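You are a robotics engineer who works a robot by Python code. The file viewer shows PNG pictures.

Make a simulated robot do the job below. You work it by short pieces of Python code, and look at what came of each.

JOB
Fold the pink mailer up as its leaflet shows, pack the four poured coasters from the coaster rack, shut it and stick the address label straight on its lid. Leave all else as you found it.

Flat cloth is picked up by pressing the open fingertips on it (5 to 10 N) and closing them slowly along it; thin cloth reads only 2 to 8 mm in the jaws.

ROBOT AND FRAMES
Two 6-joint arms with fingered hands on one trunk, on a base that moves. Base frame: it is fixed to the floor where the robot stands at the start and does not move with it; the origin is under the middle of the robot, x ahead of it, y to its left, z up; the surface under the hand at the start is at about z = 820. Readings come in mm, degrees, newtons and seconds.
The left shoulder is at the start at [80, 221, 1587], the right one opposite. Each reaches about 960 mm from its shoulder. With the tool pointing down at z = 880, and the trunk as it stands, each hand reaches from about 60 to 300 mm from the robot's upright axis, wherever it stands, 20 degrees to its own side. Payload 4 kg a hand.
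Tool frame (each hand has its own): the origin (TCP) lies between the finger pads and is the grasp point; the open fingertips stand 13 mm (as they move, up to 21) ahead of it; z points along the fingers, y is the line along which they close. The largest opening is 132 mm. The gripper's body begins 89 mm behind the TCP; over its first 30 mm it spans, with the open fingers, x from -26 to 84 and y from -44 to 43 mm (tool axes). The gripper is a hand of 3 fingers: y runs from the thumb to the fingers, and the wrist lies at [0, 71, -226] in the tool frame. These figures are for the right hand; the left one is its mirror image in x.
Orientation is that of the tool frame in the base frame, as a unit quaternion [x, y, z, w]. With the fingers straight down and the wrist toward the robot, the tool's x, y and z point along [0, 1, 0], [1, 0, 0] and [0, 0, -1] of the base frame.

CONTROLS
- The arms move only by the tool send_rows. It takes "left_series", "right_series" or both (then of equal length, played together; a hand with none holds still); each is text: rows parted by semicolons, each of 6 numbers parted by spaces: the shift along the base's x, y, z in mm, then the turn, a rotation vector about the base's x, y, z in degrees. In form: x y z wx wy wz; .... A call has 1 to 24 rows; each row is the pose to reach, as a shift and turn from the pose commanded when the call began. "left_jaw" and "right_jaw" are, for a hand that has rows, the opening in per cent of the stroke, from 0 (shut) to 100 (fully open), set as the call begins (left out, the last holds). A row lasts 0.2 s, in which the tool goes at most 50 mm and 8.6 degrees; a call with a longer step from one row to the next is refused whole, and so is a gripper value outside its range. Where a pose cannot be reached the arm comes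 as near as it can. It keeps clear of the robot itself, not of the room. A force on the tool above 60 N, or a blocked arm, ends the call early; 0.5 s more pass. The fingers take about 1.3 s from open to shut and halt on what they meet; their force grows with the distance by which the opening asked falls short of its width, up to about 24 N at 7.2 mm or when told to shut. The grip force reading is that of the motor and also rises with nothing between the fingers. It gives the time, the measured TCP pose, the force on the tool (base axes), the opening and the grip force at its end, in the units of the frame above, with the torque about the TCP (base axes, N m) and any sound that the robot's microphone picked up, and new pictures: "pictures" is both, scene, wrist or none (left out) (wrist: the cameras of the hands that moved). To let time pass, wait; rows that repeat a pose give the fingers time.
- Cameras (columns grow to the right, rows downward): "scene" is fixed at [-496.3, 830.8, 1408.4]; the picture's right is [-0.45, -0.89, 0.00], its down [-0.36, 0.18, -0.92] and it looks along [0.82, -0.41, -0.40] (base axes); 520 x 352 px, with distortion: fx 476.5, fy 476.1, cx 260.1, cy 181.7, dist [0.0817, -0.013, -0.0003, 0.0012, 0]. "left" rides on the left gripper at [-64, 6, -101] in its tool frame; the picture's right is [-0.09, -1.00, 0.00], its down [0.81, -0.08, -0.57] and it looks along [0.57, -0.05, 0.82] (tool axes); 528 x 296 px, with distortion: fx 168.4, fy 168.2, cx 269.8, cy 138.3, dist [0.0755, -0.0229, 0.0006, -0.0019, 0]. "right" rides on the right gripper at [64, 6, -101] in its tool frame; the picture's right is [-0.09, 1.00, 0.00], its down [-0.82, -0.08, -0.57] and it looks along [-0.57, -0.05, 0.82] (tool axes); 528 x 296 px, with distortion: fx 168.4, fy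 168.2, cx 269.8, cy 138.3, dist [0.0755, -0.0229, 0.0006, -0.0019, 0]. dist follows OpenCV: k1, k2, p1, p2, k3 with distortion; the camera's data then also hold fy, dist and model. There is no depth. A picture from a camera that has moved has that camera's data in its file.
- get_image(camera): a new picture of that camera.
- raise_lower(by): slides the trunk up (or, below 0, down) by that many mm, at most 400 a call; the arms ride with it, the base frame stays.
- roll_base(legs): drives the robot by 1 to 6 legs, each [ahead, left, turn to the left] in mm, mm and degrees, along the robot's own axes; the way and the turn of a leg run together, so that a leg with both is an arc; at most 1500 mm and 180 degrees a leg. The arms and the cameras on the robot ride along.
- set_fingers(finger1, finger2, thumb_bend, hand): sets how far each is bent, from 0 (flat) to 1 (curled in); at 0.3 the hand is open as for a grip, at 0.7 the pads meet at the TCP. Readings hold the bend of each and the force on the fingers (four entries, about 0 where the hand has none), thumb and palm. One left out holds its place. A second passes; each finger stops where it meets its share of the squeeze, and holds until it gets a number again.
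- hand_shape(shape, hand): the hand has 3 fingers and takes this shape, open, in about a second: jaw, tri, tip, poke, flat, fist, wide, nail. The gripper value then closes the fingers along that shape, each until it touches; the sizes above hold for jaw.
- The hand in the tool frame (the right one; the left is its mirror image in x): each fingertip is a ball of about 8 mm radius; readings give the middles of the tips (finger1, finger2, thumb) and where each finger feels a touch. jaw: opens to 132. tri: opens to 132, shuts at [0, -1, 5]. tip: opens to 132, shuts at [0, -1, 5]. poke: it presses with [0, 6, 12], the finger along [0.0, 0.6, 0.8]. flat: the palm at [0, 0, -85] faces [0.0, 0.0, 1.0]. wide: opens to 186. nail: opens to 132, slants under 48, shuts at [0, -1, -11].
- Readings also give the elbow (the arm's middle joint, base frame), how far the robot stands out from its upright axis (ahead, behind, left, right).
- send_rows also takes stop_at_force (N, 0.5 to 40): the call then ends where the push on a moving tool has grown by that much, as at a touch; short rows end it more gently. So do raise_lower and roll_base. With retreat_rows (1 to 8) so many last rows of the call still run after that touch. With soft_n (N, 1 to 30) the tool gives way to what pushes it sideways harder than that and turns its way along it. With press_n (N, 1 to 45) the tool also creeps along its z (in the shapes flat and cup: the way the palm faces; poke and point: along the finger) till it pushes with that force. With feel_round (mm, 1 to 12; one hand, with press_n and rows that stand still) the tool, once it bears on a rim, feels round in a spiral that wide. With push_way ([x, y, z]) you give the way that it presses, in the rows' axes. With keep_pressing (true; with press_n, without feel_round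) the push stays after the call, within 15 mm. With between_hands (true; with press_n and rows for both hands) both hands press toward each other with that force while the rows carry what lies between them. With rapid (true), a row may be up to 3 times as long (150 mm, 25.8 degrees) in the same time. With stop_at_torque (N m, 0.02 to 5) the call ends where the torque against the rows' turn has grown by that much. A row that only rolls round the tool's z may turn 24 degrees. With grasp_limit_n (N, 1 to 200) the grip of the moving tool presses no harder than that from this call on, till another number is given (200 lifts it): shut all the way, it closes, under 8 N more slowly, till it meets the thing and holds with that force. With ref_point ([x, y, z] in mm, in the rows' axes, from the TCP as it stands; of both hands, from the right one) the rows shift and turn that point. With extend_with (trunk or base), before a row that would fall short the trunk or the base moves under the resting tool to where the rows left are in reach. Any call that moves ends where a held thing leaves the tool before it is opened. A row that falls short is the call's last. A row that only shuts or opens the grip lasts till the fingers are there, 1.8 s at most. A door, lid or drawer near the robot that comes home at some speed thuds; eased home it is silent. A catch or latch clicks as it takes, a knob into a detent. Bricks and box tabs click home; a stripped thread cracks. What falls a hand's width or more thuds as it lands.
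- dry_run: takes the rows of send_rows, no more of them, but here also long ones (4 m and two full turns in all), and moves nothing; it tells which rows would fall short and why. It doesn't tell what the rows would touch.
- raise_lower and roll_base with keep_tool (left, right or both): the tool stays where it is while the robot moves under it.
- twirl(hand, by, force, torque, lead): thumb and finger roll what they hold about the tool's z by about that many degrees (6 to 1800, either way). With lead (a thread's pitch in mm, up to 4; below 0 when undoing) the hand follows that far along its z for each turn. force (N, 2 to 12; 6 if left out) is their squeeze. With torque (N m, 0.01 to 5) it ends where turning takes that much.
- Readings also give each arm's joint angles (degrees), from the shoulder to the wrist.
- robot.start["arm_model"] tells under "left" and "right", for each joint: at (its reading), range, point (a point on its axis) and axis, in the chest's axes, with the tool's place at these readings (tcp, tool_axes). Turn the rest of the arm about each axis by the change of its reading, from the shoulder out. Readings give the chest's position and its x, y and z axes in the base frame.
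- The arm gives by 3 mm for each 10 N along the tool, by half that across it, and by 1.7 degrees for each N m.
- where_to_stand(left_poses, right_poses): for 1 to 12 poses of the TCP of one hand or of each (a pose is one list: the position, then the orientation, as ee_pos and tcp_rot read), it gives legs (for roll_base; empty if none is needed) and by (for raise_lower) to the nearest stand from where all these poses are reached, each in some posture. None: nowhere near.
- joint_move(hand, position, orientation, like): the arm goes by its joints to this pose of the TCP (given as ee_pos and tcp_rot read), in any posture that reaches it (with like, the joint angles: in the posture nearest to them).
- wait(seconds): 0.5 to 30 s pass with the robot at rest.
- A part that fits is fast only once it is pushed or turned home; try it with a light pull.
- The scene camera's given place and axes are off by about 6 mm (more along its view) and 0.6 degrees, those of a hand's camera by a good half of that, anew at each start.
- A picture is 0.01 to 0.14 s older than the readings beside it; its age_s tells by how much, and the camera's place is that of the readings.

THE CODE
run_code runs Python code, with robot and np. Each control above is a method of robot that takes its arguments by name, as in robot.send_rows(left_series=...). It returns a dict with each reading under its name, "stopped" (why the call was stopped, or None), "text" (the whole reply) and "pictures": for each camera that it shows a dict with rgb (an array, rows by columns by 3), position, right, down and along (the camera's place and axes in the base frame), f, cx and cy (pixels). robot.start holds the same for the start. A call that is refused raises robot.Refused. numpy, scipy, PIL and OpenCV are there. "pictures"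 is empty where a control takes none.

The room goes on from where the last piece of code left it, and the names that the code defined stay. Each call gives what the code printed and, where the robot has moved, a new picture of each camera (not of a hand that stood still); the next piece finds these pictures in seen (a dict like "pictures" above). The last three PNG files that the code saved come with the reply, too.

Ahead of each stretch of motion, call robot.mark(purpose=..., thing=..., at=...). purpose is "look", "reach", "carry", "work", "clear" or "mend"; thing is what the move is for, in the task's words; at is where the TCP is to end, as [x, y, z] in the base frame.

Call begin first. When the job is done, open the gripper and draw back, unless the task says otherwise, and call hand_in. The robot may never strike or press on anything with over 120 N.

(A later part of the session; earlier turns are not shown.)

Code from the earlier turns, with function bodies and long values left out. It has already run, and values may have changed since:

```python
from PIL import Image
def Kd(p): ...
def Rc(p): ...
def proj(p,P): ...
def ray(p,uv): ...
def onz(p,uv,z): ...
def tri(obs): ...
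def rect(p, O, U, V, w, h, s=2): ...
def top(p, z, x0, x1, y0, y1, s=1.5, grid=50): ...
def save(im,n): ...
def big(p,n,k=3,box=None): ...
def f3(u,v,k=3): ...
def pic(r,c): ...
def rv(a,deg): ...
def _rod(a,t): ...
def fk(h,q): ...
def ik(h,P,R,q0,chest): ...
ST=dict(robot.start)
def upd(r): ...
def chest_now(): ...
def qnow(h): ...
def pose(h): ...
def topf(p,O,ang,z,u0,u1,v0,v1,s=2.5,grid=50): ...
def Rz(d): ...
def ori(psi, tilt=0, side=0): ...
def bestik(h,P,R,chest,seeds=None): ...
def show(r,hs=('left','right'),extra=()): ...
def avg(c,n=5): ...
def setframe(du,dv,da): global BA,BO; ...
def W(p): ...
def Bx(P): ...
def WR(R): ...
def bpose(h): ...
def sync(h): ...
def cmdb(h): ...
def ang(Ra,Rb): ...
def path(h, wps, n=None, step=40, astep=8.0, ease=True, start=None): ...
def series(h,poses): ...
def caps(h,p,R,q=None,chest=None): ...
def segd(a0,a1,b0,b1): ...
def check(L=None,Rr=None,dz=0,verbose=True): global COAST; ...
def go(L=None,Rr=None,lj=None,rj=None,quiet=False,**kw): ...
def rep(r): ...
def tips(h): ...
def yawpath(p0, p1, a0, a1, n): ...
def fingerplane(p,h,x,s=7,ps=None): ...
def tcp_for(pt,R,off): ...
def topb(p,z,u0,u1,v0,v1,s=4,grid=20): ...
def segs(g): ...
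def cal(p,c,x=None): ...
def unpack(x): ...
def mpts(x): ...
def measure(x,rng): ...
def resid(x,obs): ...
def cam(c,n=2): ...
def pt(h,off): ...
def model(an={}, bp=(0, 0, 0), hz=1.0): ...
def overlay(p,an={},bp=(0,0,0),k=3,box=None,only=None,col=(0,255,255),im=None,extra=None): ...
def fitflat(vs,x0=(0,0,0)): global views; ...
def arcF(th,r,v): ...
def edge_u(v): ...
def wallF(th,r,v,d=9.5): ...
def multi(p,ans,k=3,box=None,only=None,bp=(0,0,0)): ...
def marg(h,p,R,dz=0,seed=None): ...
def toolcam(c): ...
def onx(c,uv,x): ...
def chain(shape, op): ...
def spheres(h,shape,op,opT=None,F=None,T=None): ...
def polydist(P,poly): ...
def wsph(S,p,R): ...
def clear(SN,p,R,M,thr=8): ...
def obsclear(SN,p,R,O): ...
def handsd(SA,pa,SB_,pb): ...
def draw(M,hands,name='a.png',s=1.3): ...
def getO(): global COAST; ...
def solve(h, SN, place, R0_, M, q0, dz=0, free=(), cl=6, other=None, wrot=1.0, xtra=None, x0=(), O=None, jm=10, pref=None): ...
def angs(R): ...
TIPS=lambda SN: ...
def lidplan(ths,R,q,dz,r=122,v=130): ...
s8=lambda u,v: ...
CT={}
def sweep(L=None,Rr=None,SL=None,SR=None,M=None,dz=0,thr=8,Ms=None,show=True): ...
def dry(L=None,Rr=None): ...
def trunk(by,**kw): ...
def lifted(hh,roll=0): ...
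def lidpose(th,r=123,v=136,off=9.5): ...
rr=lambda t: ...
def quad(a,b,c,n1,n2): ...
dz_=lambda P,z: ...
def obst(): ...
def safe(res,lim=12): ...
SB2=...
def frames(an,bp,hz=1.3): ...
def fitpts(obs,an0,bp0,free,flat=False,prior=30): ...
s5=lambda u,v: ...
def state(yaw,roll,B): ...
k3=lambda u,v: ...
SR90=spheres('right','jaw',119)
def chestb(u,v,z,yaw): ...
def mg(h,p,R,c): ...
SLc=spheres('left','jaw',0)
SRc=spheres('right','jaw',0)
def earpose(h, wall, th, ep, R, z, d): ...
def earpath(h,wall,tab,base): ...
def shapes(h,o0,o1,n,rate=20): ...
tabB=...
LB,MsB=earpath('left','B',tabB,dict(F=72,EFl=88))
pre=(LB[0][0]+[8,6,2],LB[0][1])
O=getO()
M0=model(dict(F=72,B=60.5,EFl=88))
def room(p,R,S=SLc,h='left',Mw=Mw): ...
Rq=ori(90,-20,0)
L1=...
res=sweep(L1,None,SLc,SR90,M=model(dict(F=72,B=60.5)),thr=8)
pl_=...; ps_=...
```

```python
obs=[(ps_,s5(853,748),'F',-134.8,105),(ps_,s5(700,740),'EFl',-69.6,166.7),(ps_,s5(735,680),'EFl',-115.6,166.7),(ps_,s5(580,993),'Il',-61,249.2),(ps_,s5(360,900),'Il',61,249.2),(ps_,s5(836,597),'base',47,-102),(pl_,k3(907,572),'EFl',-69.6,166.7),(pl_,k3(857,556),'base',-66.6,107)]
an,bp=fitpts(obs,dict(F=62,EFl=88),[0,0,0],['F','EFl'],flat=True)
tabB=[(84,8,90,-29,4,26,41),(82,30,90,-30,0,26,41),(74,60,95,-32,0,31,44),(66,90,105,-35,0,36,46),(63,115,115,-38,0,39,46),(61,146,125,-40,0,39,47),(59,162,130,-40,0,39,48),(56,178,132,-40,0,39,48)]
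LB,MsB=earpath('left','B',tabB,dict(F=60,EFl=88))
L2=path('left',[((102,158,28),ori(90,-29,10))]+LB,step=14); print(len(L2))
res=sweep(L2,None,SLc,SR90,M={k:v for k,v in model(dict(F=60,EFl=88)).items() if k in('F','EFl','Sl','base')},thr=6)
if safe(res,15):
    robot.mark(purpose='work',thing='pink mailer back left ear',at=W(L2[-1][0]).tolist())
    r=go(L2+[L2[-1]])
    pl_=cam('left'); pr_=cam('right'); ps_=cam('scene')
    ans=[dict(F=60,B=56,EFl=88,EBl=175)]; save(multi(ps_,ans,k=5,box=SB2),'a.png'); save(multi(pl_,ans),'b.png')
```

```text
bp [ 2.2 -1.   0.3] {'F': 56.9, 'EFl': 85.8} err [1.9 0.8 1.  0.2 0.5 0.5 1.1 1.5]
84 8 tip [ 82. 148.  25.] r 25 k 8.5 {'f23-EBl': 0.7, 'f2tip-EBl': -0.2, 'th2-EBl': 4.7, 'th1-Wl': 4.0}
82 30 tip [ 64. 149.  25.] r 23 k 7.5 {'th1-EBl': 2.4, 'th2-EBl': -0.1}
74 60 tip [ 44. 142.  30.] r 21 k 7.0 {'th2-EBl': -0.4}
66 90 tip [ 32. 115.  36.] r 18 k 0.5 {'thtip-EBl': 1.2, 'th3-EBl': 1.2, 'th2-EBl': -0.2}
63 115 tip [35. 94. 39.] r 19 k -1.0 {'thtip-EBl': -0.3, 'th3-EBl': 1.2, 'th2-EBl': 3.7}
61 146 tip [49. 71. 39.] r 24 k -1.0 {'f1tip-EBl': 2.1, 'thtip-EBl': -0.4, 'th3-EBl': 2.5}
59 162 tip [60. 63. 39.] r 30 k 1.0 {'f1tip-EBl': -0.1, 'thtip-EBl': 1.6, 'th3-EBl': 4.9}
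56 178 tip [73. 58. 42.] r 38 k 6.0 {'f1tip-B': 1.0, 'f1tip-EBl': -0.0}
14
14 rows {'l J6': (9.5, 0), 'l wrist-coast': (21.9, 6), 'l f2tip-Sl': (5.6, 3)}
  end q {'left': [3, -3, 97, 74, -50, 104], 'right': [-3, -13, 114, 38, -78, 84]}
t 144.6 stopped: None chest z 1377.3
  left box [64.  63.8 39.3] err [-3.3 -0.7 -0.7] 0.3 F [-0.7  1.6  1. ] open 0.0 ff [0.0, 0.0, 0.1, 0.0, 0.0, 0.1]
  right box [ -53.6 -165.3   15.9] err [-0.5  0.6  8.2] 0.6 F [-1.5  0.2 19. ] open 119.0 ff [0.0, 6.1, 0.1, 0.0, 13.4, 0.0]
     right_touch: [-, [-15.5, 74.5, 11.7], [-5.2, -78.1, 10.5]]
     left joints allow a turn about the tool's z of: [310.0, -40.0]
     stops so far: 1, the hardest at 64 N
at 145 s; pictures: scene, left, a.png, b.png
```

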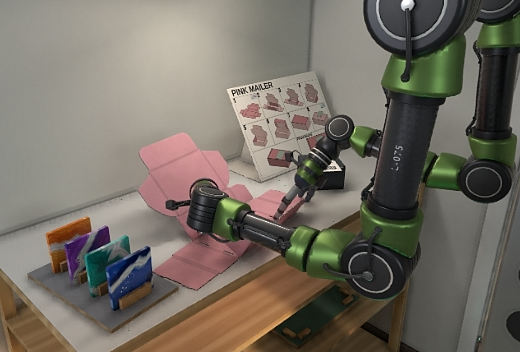

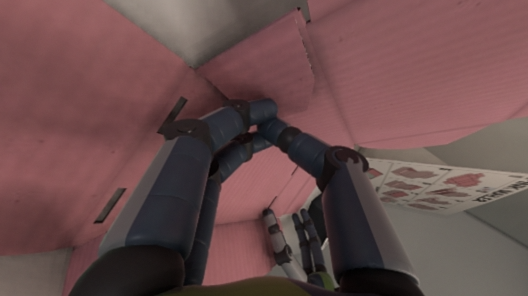

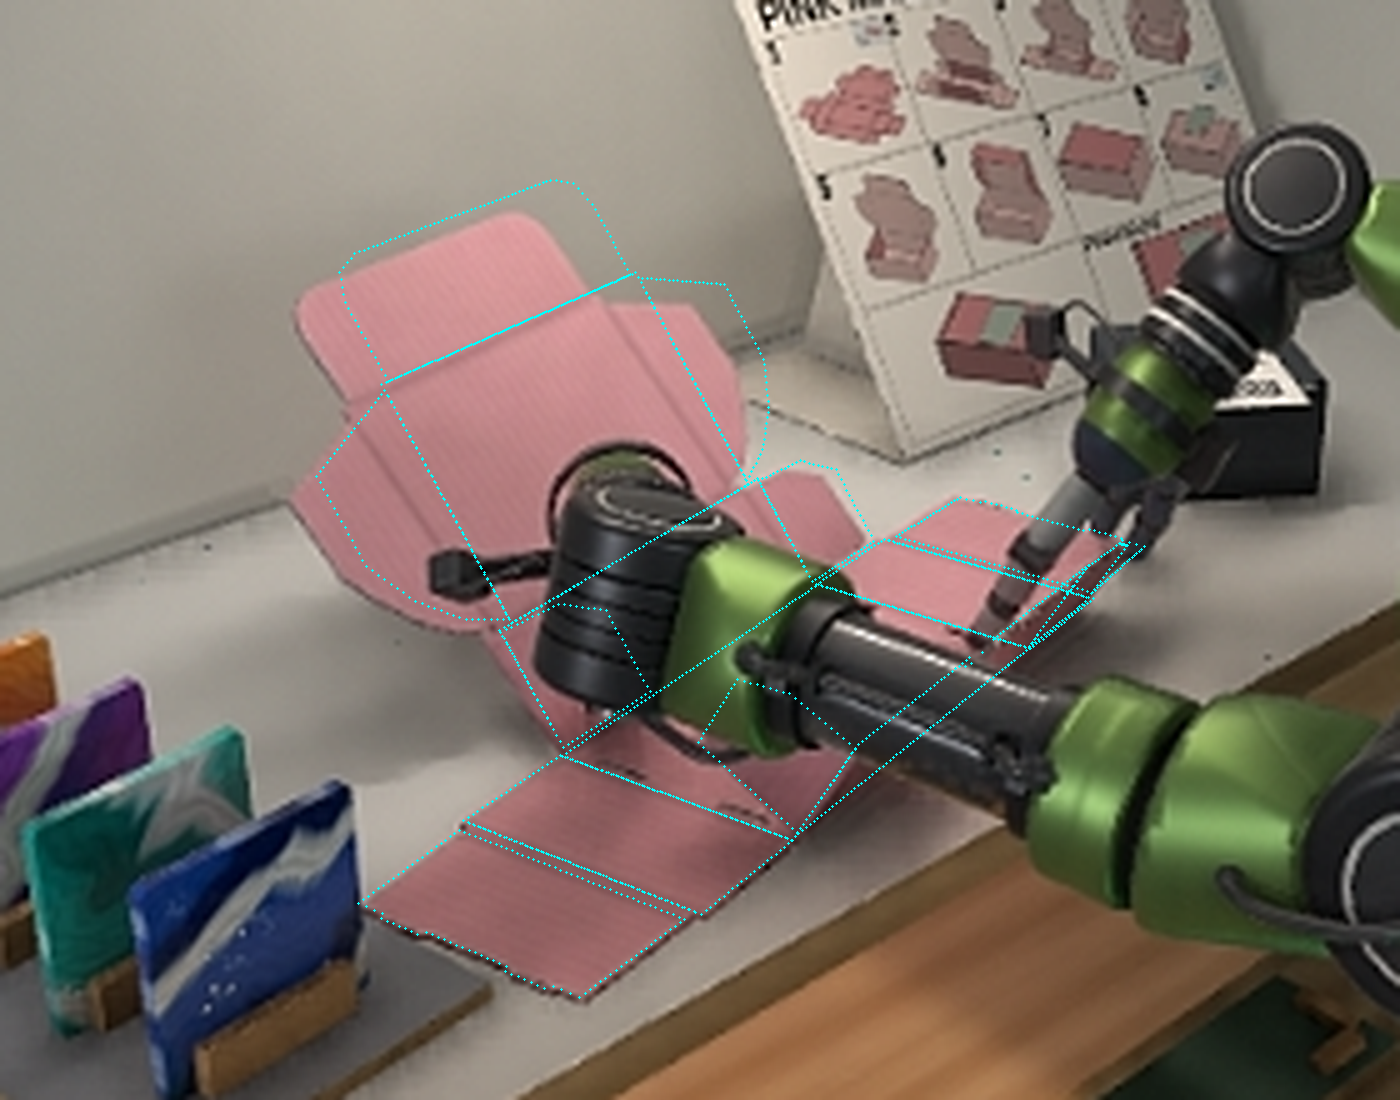

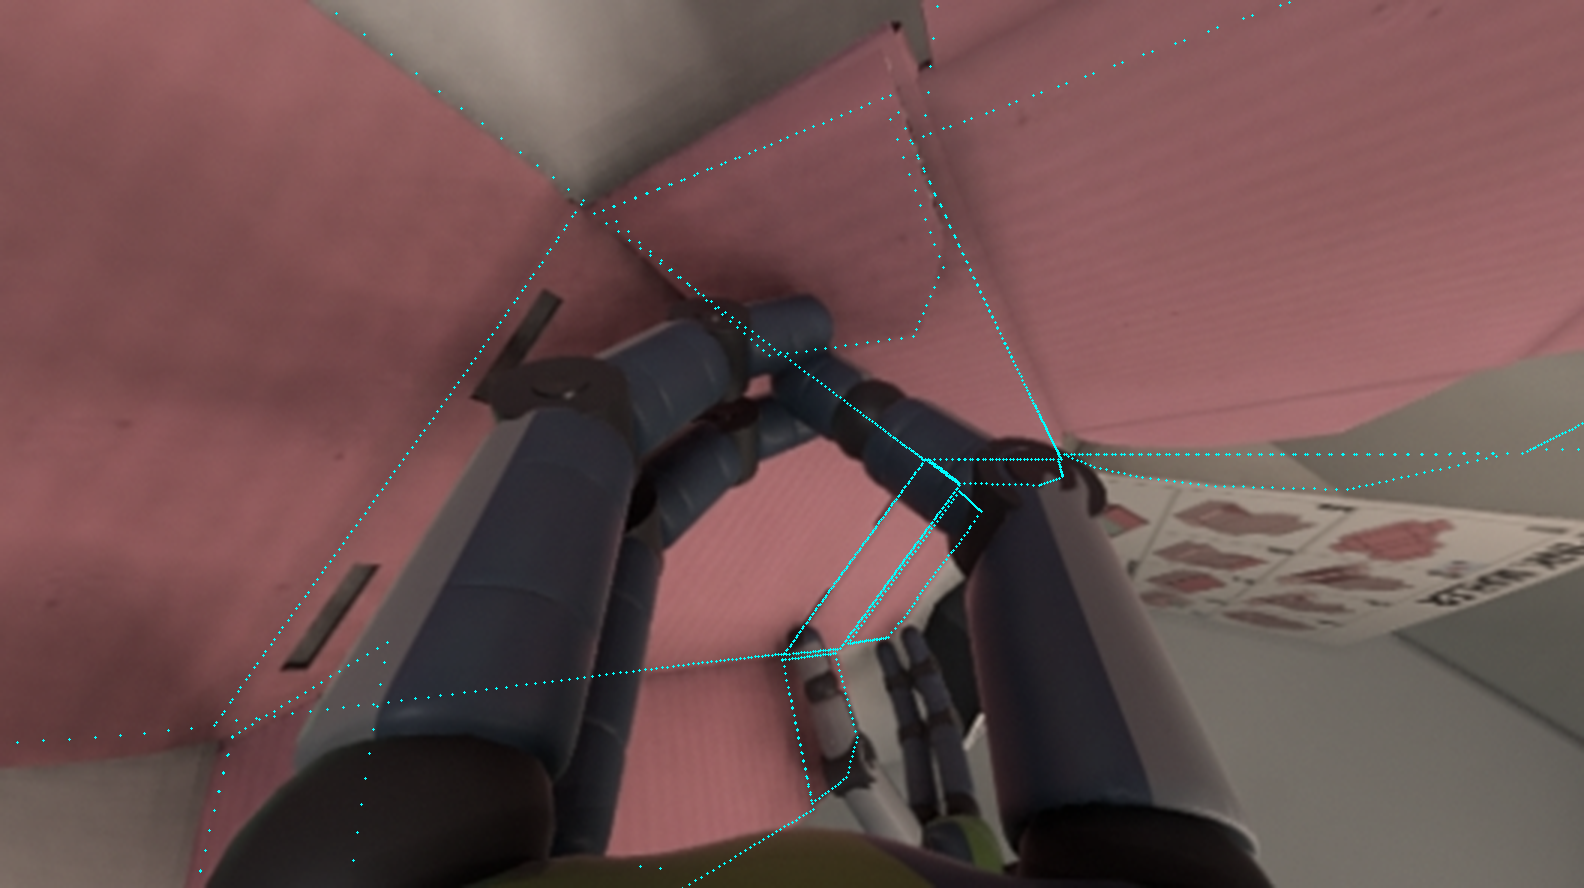

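```python
im=np.array(Image.fromarray(pl_['rgb']).crop((180,0,400,150)).resize((1540,1050),Image.LANCZOS)).astype(float); im=np.clip((im-40)*2.0,0,255).astype(np.uint8); save(im,'a.png')
ans=[dict(F=58,B=47.5,EFl=88,EBl=e) for e in(150,165,178)]
out=im.copy()
for an,col in zip(ans,[(0,255,255),(255,255,0),(0,255,0)]): out=overlay(pl_,an,(1,-1,0),k=7,box=(180,0,400,150),only=['EBl','B'],col=col,im=out)
save(out,'b.png'); print(np.round(tips('left'),1))
```

```text
[[71.7 72.7 35.2]
 [56.6 54.5 35.3]
 [64.7 63.4 37.3]]
at 145 s; pictures: a.png, b.png
```

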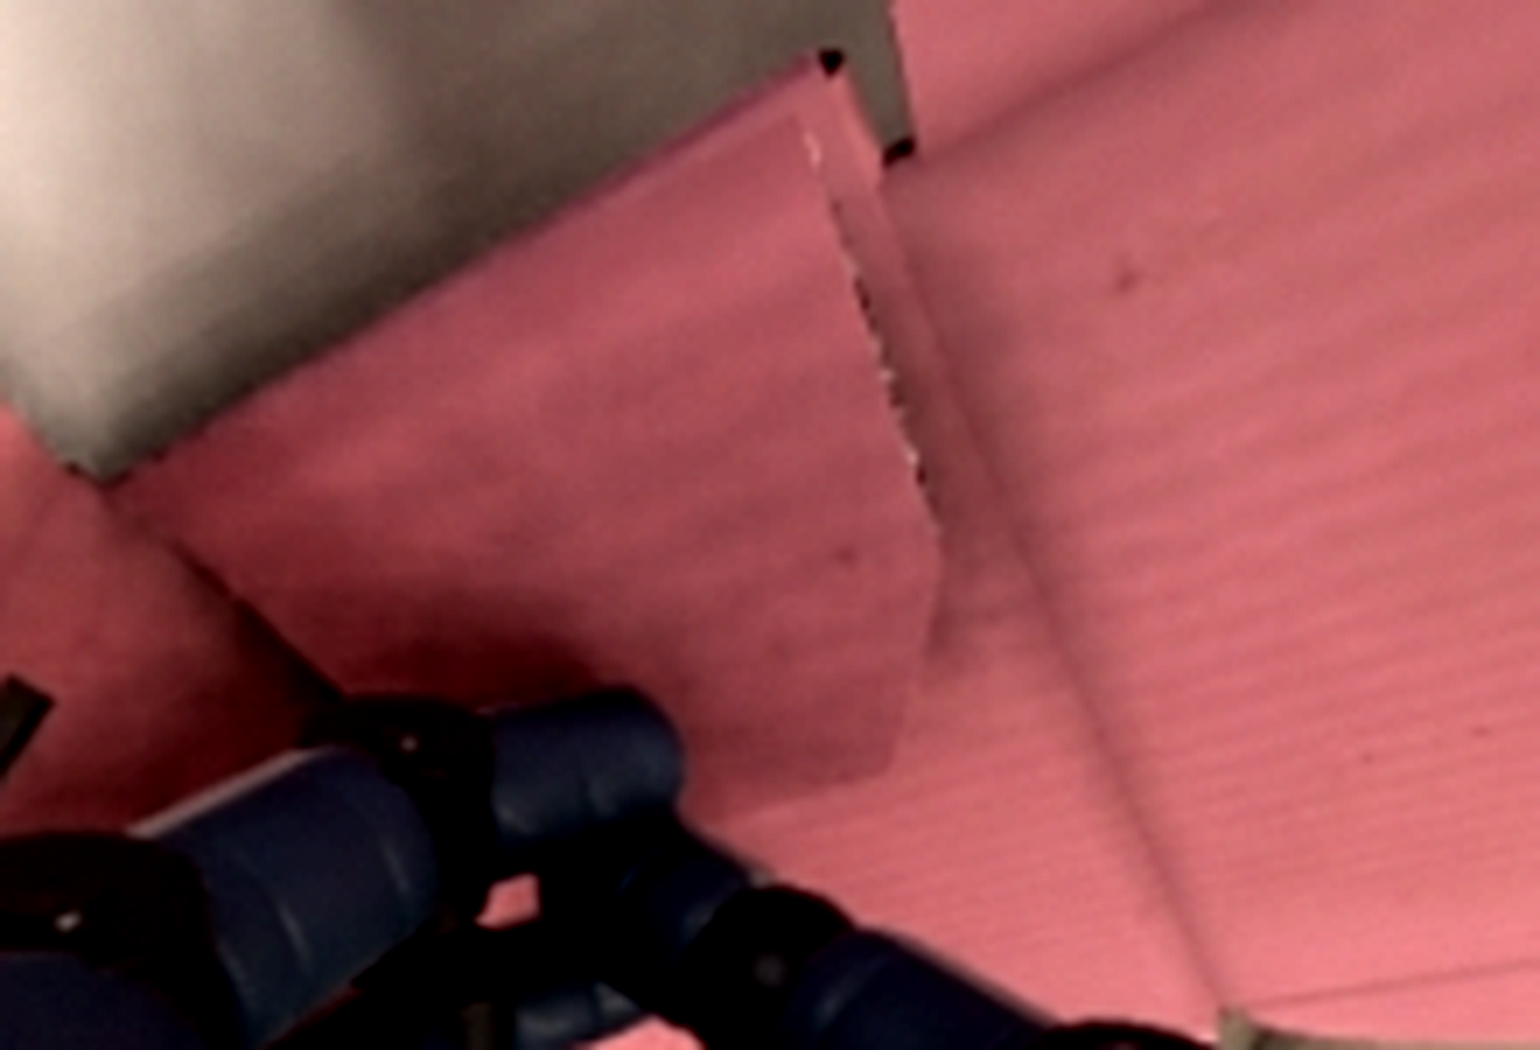

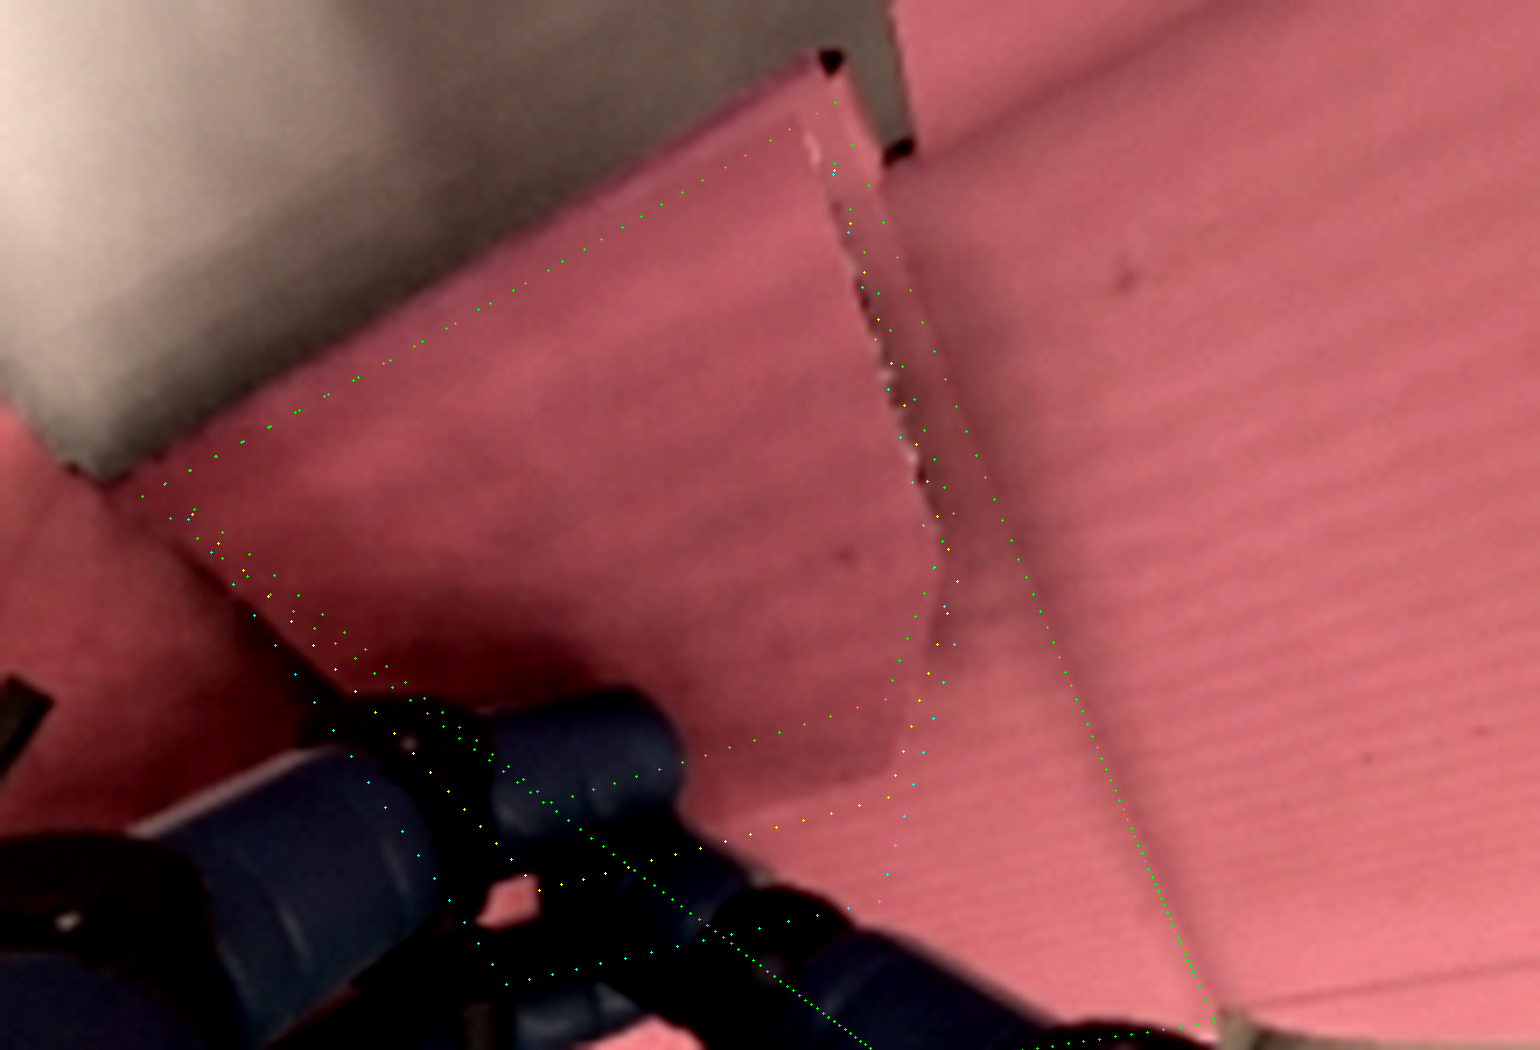

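```python
setframe(1.5,-1,0.2)
Mc=model(dict(F=58,B=50,EFl=86,EBl=84))
RLh=ori(128,-18,0); FC=np.array([0,8,5.])
holdL=tcp_for((2,26,4.5),RLh,FC); print(np.round(holdL,1))
L1=path('left',[((38,42,40),ori(130,-30,0)),(holdL+[2,0,24],RLh),(holdL+[0,0,8],RLh),(holdL,RLh)],step=22); print(len(L1))
res=sweep(L1,None,SLc,SR90,M={k:v for k,v in Mc.items() if k!='EBl'},thr=6)
print(clear(SLc,holdL+[0,0,6],RLh,model(dict(F=90,B=92,EFl=86,EBl=84)),12))
tabF=[(58,0,100,-28,0,33,40),(80,6,100,-28,0,26,40),(80,30,100,-30,0,26,41),(76,60,92,-31,0,29,44),(72,90,86,-33,0,32,46),(69,115,82,-34,0,34,46),(66,146,80,-34,-6,34,46),(64,162,80,-34,-6,32,47),(61,178,80,-34,-6,31,48)]
RF,_=earpath('right','F',tabF,dict(B=50))
preR=(RF[0][0]+[-10,-3,4],RF[0][1]); print(np.round(preR[0]))
pr0,Rr0=cmdb('right')
R1=path('right',[(pr0+[2,-3,45],ori(-92,-4,18)),((-70,-180,88),ori(-95,-14,10)),((-122,-176,85),ori(-99,-24,2))],n=7)
res2=sweep([(holdL,RLh)],R1,SLc,shapes('right',119,0,7,10),M=Mc,thr=6)
R2=path('right',[((-128,-168,52),preR[1]),preR]+RF,step=16,start=R1[-1]); print(len(R2))
res3=sweep([(holdL,RLh)],R2,SLc,SRc,M={k:v for k,v in Mc.items() if k not in('EFr','F')},thr=6)
```

```text
[ 5.7 21.2 11.7]
5
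5 rows {'l f23-base': (-1.8, 4), 'l f22-base': (5.9, 4), 'l f12-base': (5.9, 4), 'l thtip-base': (-0.0, 4), 'l f13-base': (-1.8, 4), 'l f2tip-base': (-5.9, 4), 'l f1tip-base': (-5.9, 4), 'l th3-base': (5.6, 4), 'l f23-table': (0.6, 4), 'l thtip-table': (2.4, 4), 'l f13-table': (0.6, 4), 'l f2tip-table': (-3.5, 4), 'l f1tip-table': (-3.5, 4)}
  end q {'left': [-11, -3, 103, 40, -56, 132], 'right': [-3, -13, 114, 38, -78, 84]}
{('f23', 'base'): 4.2, ('f22', 'base'): 11.9, ('f12', 'base'): 11.9, ('thtip', 'base'): 6.0, ('f13', 'base'): 4.2, ('f2tip', 'base'): 0.1, ('f1tip', 'base'): 0.1, ('th3', 'base'): 11.6, ('cam', 'L'): 7.9, ('cam', 'Wl'): 8.0, ('f23', 'table'): 6.6, ('thtip', 'table'): 8.4, ('f13', 'table'): 6.6, ('f2tip', 'table'): 2.5, ('f1tip', 'table'): 2.5}
58 0 tip [-111. -145.   25.] r 43 k 16.0 {'th2-EFr': -0.1}
80 6 tip [ -85. -147.   24.] r 26 k 9.0 {'f1tip-EFr': 3.2, 'th1-EFr': 3.4, 'th2-EFr': -0.0, 'f13-EFr': 4.4}
80 30 tip [ -66. -150.   25.] r 23 k 9.0 {'th1-EFr': 1.7, 'th2-EFr': -0.4}
76 60 tip [ -43. -142.   28.] r 20 k 7.0 {'th1-EFr': 3.9, 'th2-EFr': -0.4}
72 90 tip [ -28. -116.   32.] r 17 k 1.5 {'thtip-EFr': 2.2, 'th3-EFr': 2.0, 'th2-EFr': -0.5}
69 115 tip [-31. -94.  34.] r 17 k -1.0 {'thtip-EFr': -0.3, 'th3-EFr': 0.5, 'th2-EFr': 1.6}
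66 146 tip [-42. -74.  35.] r 21 k 2.5 {'thtip-EFr': 3.1, 'f2tip-EFr': -0.0, 'th3-EFr': 4.6}
64 162 tip [-49. -66.  35.] r 23 k 7.5 {'f23-EFr': 3.1, 'f2tip-EFr': -0.4}
61 178 tip [-59. -58.  37.] r 28 k 12.5 {'f2tip-F': 0.9, 'f23-F': 2.3, 'f22-F': 4.4, 'f2tip-EFr': -0.2, 'f23-EFr': 1.4, 'f22-EFr': 4.0}
[-123. -157.   28.]
7 rows {'l f23-base': (-1.8, 0), 'l f22-base': (5.9, 0), 'l f12-base': (5.9, 0), 'l thtip-base': (-0.0, 0), 'l f13-base': (-1.8, 0), 'l f2tip-base': (-5.9, 0), 'l f1tip-base': (-5.9, 0), 'l th3-base': (5.6, 0), 'l f23-table': (0.6, 0), 'l thtip-table': (2.4, 0), 'l f13-table': (0.6, 0), 'l f2tip-table': (-3.5, 0), 'l f1tip-table': (-3.5, 0), 'r J6': (9.4, 6)}
  end q {'left': [-11, -3, 103, 40, -56, 132], 'right': [16, -10, 119, 67, -106, 103]}
16
16 rows {'l f23-base': (-1.8, 0), 'l f22-base': (5.9, 0), 'l f12-base': (5.9, 0), 'l thtip-base': (-0.0, 0), 'l f13-base': (-1.8, 0), 'l f2tip-base': (-5.9, 0), 'l f1tip-base': (-5.9, 0), 'l th3-base': (5.6, 0), 'l f23-table': (0.6, 0), 'l thtip-table': (2.4, 0), 'l f13-table': (0.6, 0), 'l f2tip-table': (-3.5, 0), 'l f1tip-table': (-3.5, 0), 'r J6': (9.5, 12), 'r f1tip-Sr': (5.3, 6)}
  end q {'left': [-11, -3, 103, 40, -56, 132], 'right': [1, 3, 93, 75, -100, 88]}
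at 145 s; pictures: none, as the robot has not moved
```

```python
robot.mark(purpose='reach',thing='pink mailer floor',at=W(holdL).tolist())
r=go(L1)
if not r['stopped']:
    robot.mark(purpose='reach',thing='pink mailer front right ear',at=W(preR[0]).tolist())
    r=go(None,R1,rj=0,grasp_limit_n=200)
    pl_=cam('left'); pr_=cam('right'); ps_=cam('scene')
    ans=[dict(F=58,B=50,EFl=86,EBl=84)]; save(multi(ps_,ans,k=5,box=SB2),'a.png'); save(multi(pr_,ans),'c.png')
```

```text
t 146.3 stopped: None chest z 1377.3
  left box [ 7.4 19.2 14. ] err [ 1.6 -2.   2.3] 0.5 F [0.2 0.1 0.7] open 0.0 ff [0.0, 0.0, 0.0, 0.0, 0.0, 0.0]
  right box [ -55.6 -163.8   15.8] err [-0.3  0.9  8.1] 0.6 F [-1.7  2.  19.3] open 118.4 ff [0.0, 6.7, 0.0, 0.0, 12.8, 0.1]
     right_touch: [-, [-16.9, 74.4, 11.4], [-5.2, -76.7, 10.6]]
     left joints allow a turn about the tool's z of: [90.0, -20.0]
     stops so far: 1, the hardest at 64 N
t 148.5 stopped: None chest z 1376.4
  left box [ 6.6 19.5 13. ] err [ 0.9 -1.7  1.3] 0.4 F [-0.8  0.1  3. ] open 0.0 ff [0.1, 0.0, 0.0, 0.0, 0.0, 0.0]
  right box [-122.7 -175.    85.6] err [-0.7  1.   0.6] 0.6 F [ 0.2  0.3 -1.2] open 68.4 ff [0.0, 0.0, 0.0, 0.0, 0.0, 0.0]
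     right joints allow a turn about the tool's z of: [70.0, -10.0]
     stops so far: 1, the hardest at 64 N
at 149 s; pictures: scene, right, left, a.png, c.png
```

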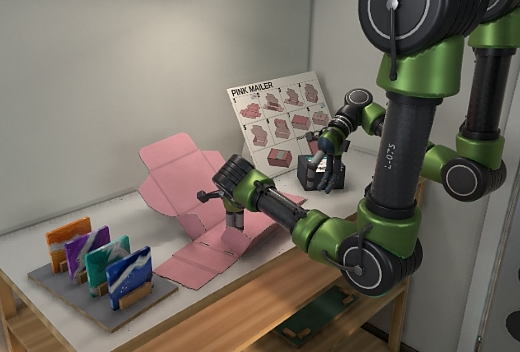

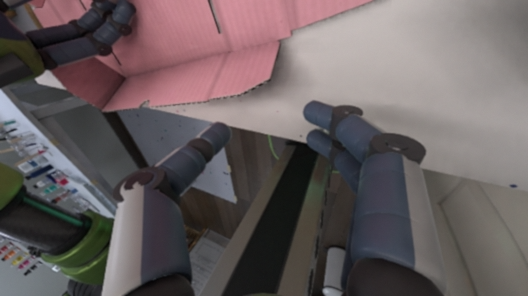

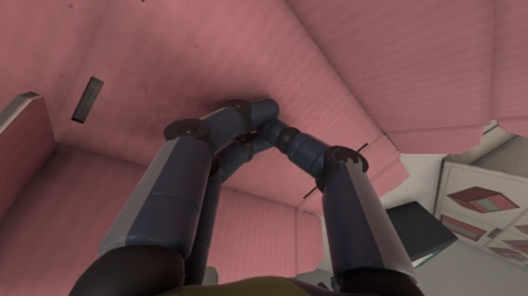

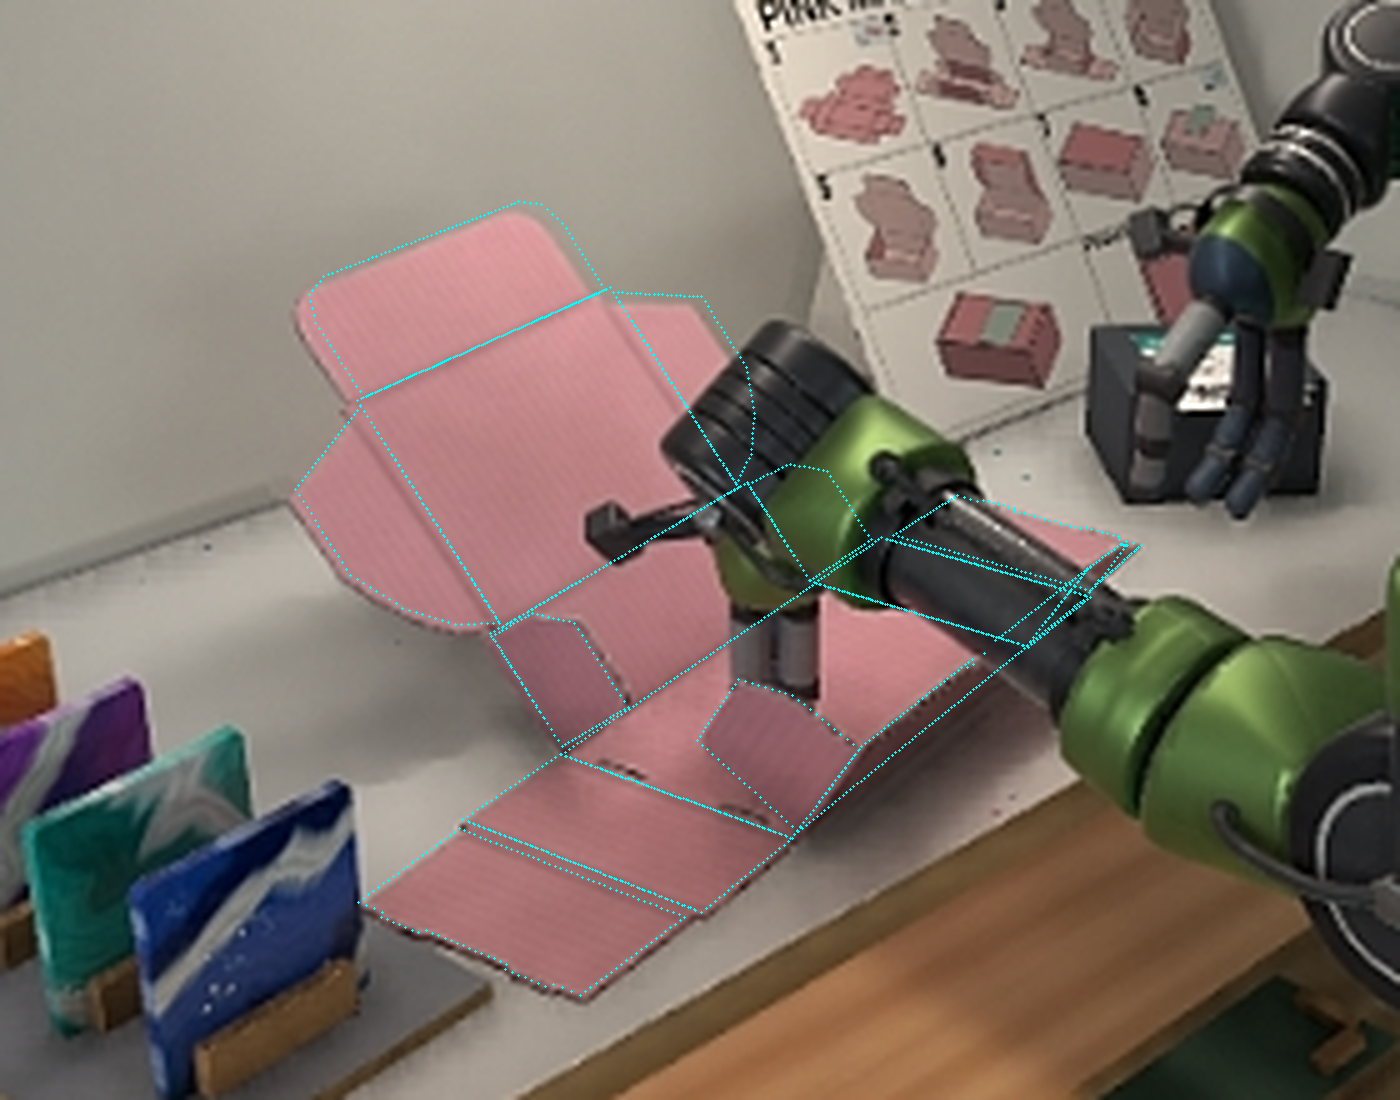

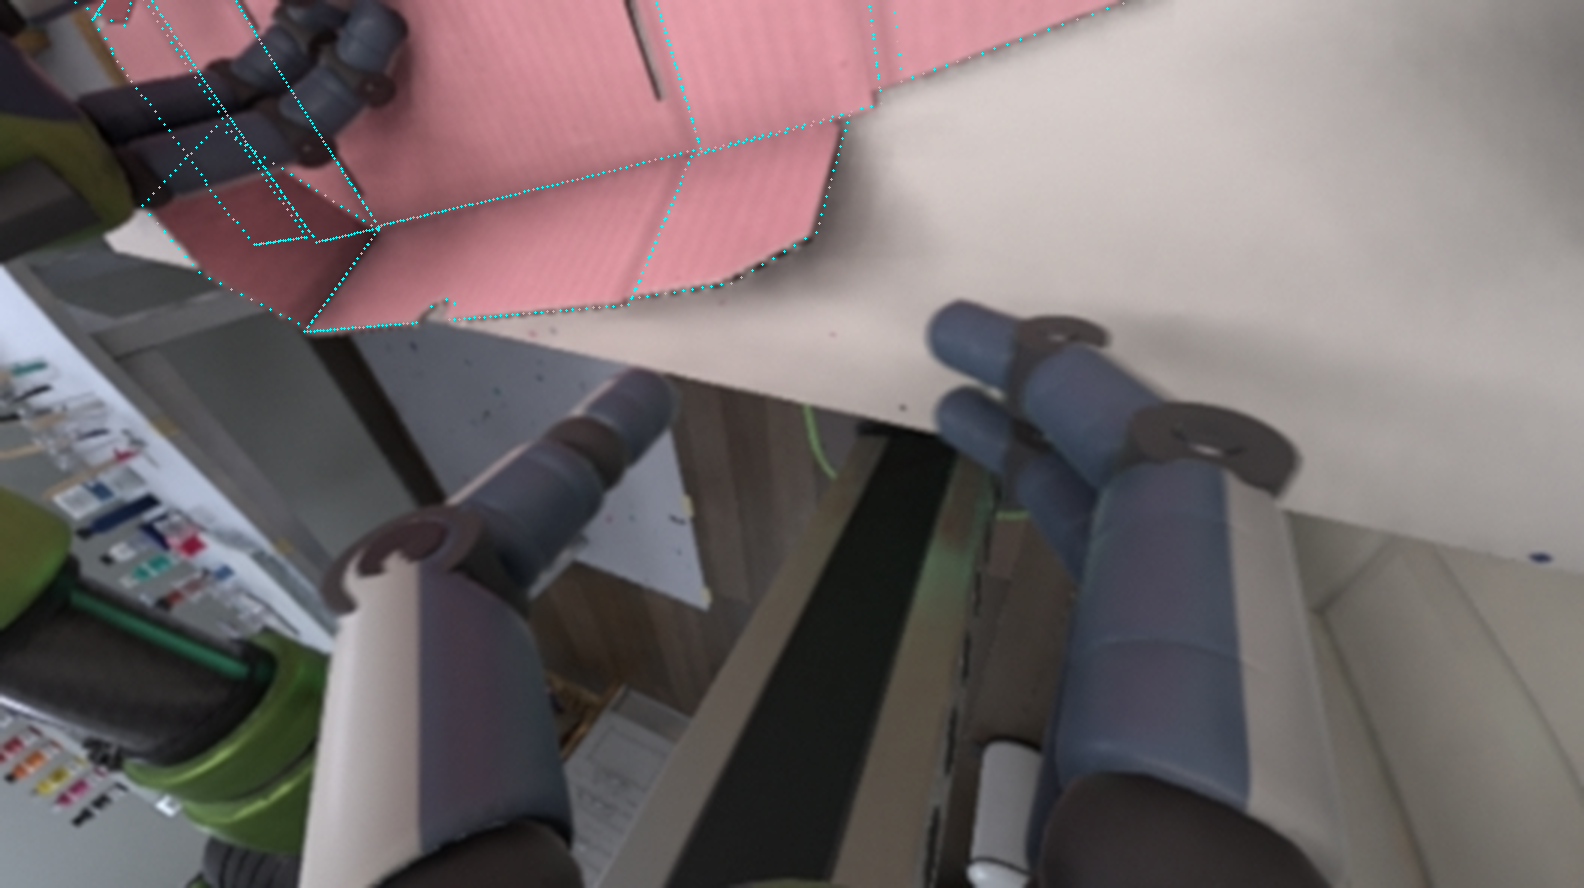

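```python
print(ST['left_fingertips'],ST['right_opening'])
holdL=holdL-[0,0,5]
R2a=path('right',[((-128,-170,62),preR[1]),((-128,-164,48),preR[1])],n=3)
r=go([(holdL,RLh)],R2a,rj=2)
print(ST['right_fingertips'])
```

```text
[[-12.0, 3.0, 2.5], [12.1, 1.2, 3.1], [-0.3, 1.6, 0.2]] 68.4
t 152.2 stopped: None chest z 1377.4
  left box [ 6.6 19.5 12.7] err [ 0.9 -1.7  6. ] 0.2 F [-1.5  1.  14.9] open 0.0 ff [0.1, 0.0, 0.0, 0.0, 0.0, 0.1]
  right box [-128.9 -165.6   45.9] err [-0.9 -1.6 -2.1] 0.5 F [-0.8  0.5 -0.2] open 0.1 ff [0.1, 0.0, 0.0, 0.0, 0.0, 0.0]
     left joints allow a turn about the tool's z of: [90.0, -20.0]
     right joints allow a turn about the tool's z of: [70.0, -20.0]
     stops so far: 1, the hardest at 64 N
[[12.4, 8.8, 6.5], [-12.2, 9.5, 6.4], [-0.1, -10.7, 6.0]]
at 152 s; pictures: scene, right
```

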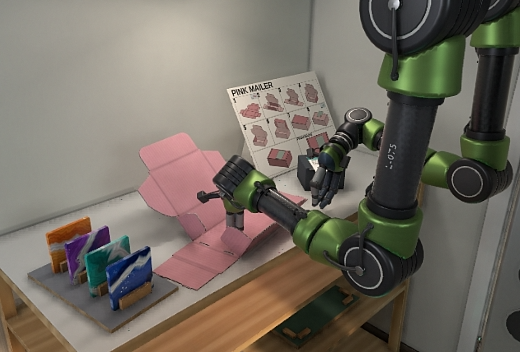

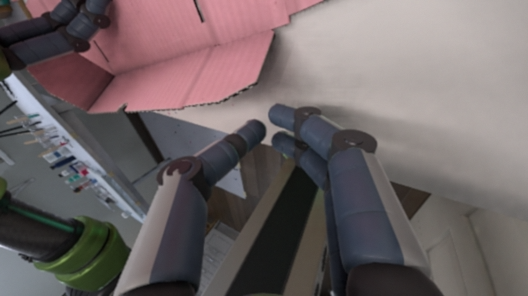

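```python
R2=path('right',[preR]+RF,step=15); print(len(R2))
tabB=[(47,0,90,-28,0,38,44),(62,6,90,-29,0,30,42),(76,14,90,-29,0,26,41),(78,35,90,-30,0,26,41),(72,60,95,-32,0,31,44),(66,90,105,-35,0,36,46),(62,115,115,-38,0,38,46),(59,146,125,-40,0,35,47),(55,162,130,-40,0,33,48),(50,178,132,-40,0,31,48)]
RB,MsB=earpath('right','B',tabB,dict(F=58,EFr=86))
Rq=ori(-90,-21,0)
R3=path('right',[((-28,-92,42),ori(-84,-30,3)),((0,-150,44),ori(-88,-24,0)),((52,-190,40),Rq),((104,-190,36),Rq),((127,-178,33),ori(-90,-25,0)),((127,-160,31),ori(-90,-28,0))],step=30,start=R2[-1]); print(len(R3))
res=sweep([(holdL+[0,0,6],RLh)],R2+R3,SLc,SRc,M={k:v for k,v in model(dict(F=58,B=47)).items() if k in('EBr','Wr','B','L','Sr')},thr=8)
if safe(res,15):
    robot.mark(purpose='work',thing='pink mailer front right ear',at=W(R2[-1][0]).tolist())
    r=go(None,R2+[R2[-1]])
    pa=cam('right',1); ans=[dict(F=59,B=47,EFl=86,EBl=84,EFr=174)]; save(multi(pa,ans),'b.png')
    if not r['stopped']:
        robot.mark(purpose='reach',thing='pink mailer back right ear',at=W(R3[-1][0]).tolist())
        r=go(None,R3)
    pl_=cam('left'); pr_=cam('right'); ps_=cam('scene')
    ans=[dict(F=58,B=47,EFl=86,EBl=84,EFr=86)]; save(multi(ps_,ans,k=5,box=SB2),'a.png'); save(multi(pl_,ans),'c.png')
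```

```text
14
47 0 tip [ 119. -149.   34.] r 59 k 6.0 {'f23-EBr': 1.1, 'f2tip-EBr': 3.2, 'th2-EBr': -0.1, 'th3-EBr': 0.2, 'th2-Wr': 4.0}
62 6 tip [ 103. -150.   22.] r 35 k 17.5 {'th2-EBr': -0.3, 'th1-Wr': 1.3, 'f1tip-table': 5.0, 'f2tip-table': 5.0}
76 14 tip [  83. -150.   23.] r 25 k 11.5 {'th1-EBr': 2.4, 'th2-EBr': -0.4, 'th1-Wr': 4.3, 'f2tip-Sr': 4.5}
78 35 tip [  64. -150.   24.] r 22 k 10.0 {'th1-EBr': 1.4, 'th2-EBr': -0.2, 'f2tip-Sr': 4.8}
72 60 tip [  45. -142.   30.] r 20 k 8.0 {'th2-EBr': -0.0}
66 90 tip [  32. -115.   36.] r 18 k 0.5 {'thtip-EBr': 1.2, 'th3-EBr': 1.2, 'th2-EBr': -0.2}
62 115 tip [ 35. -94.  38.] r 17 k -1.0 {'thtip-EBr': -0.3, 'th3-EBr': 1.2, 'th2-EBr': 3.8}
59 146 tip [ 48. -71.  35.] r 19 k -1.0 {'f1tip-EBr': 1.8, 'thtip-EBr': -0.4, 'th3-EBr': 2.6}
55 162 tip [ 58. -63.  34.] r 22 k 1.5 {'f1tip-EBr': -0.2, 'thtip-EBr': 2.1}
50 178 tip [ 72. -58.  35.] r 29 k 6.5 {'f1tip-B': 0.7, 'f1tip-EBr': -0.4, 'f13-EBr': 4.5}
9
23 rows {'l f23-table': (1.6, 0), 'l thtip-table': (3.4, 0), 'l f13-table': (1.6, 0), 'l f2tip-table': (-2.5, 0), 'l f1tip-table': (-2.5, 0), 'r J6': (9.8, 9), 'r f1tip-table': (7.6, 4), 'r f2tip-table': (7.6, 4), 'r f1tip-Sr': (5.2, 4), 'r f13-Sr': (7.9, 4), 'r f2tip-Sr': (6.8, 5), 'r thtip-EBr': (6.9, 20), 'r th3-EBr': (7.9, 20), 'r f11-leaflet': (27.3, 21), 'r th2-EBr': (7.2, 22), 'r th1-Wr': (-0.2, 22), 'r th2-Wr': (-2.8, 22), 'r wrist-leaflet': (19.8, 22)}
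  end q {'left': [-11, -3, 104, 40, -56, 132], 'right': [7, 35, 48, 67, -96, 80]}
t 155.8 stopped: None chest z 1377.6
  left box [ 6.7 19.5 12.6] err [ 1.  -1.8  5.9] 0.2 F [-0.8  0.1 16. ] open 0.0 ff [0.0, 0.0, 0.1, 0.0, 0.0, 0.0]
  right box [-57.1 -68.1  35. ] err [ 0.9 -1.  -0.6] 0.6 F [ 2.3 -0.8 -0.1] open 2.1 ff [0.1, 2.0, 0.1, 0.0, 0.0, 0.0]
     right_touch: [-, [-15.8, 8.7, 14.0], -]
     right joints allow a turn about the tool's z of: [80.0, -20.0]
     stops so far: 1, the hardest at 64 N
t 159.0 stopped: None chest z 1378.1
  left box [ 6.8 19.4 12.6] err [ 1.1 -1.8  5.9] 0.2 F [-1.7  0.1 16.4] open 0.0 ff [0.0, 0.0, 0.1, 0.0, 0.0, 0.0]
  right box [ 127.8 -160.2   30.7] err [ 0.8 -0.2 -0.3] 0.5 F [-0.5 -0.1  0.4] open 2.0 ff [0.1, 0.1, 0.0, 0.0, 0.8, 0.0]
     right_touch: [-, -, [7.8, -41.4, -30.1]]
     right joints allow a turn about the tool's z of: [80.0, -90.0]
     stops so far: 1, the hardest at 64 N
at 159 s; pictures: scene, right, b.png, a.png, c.png
```

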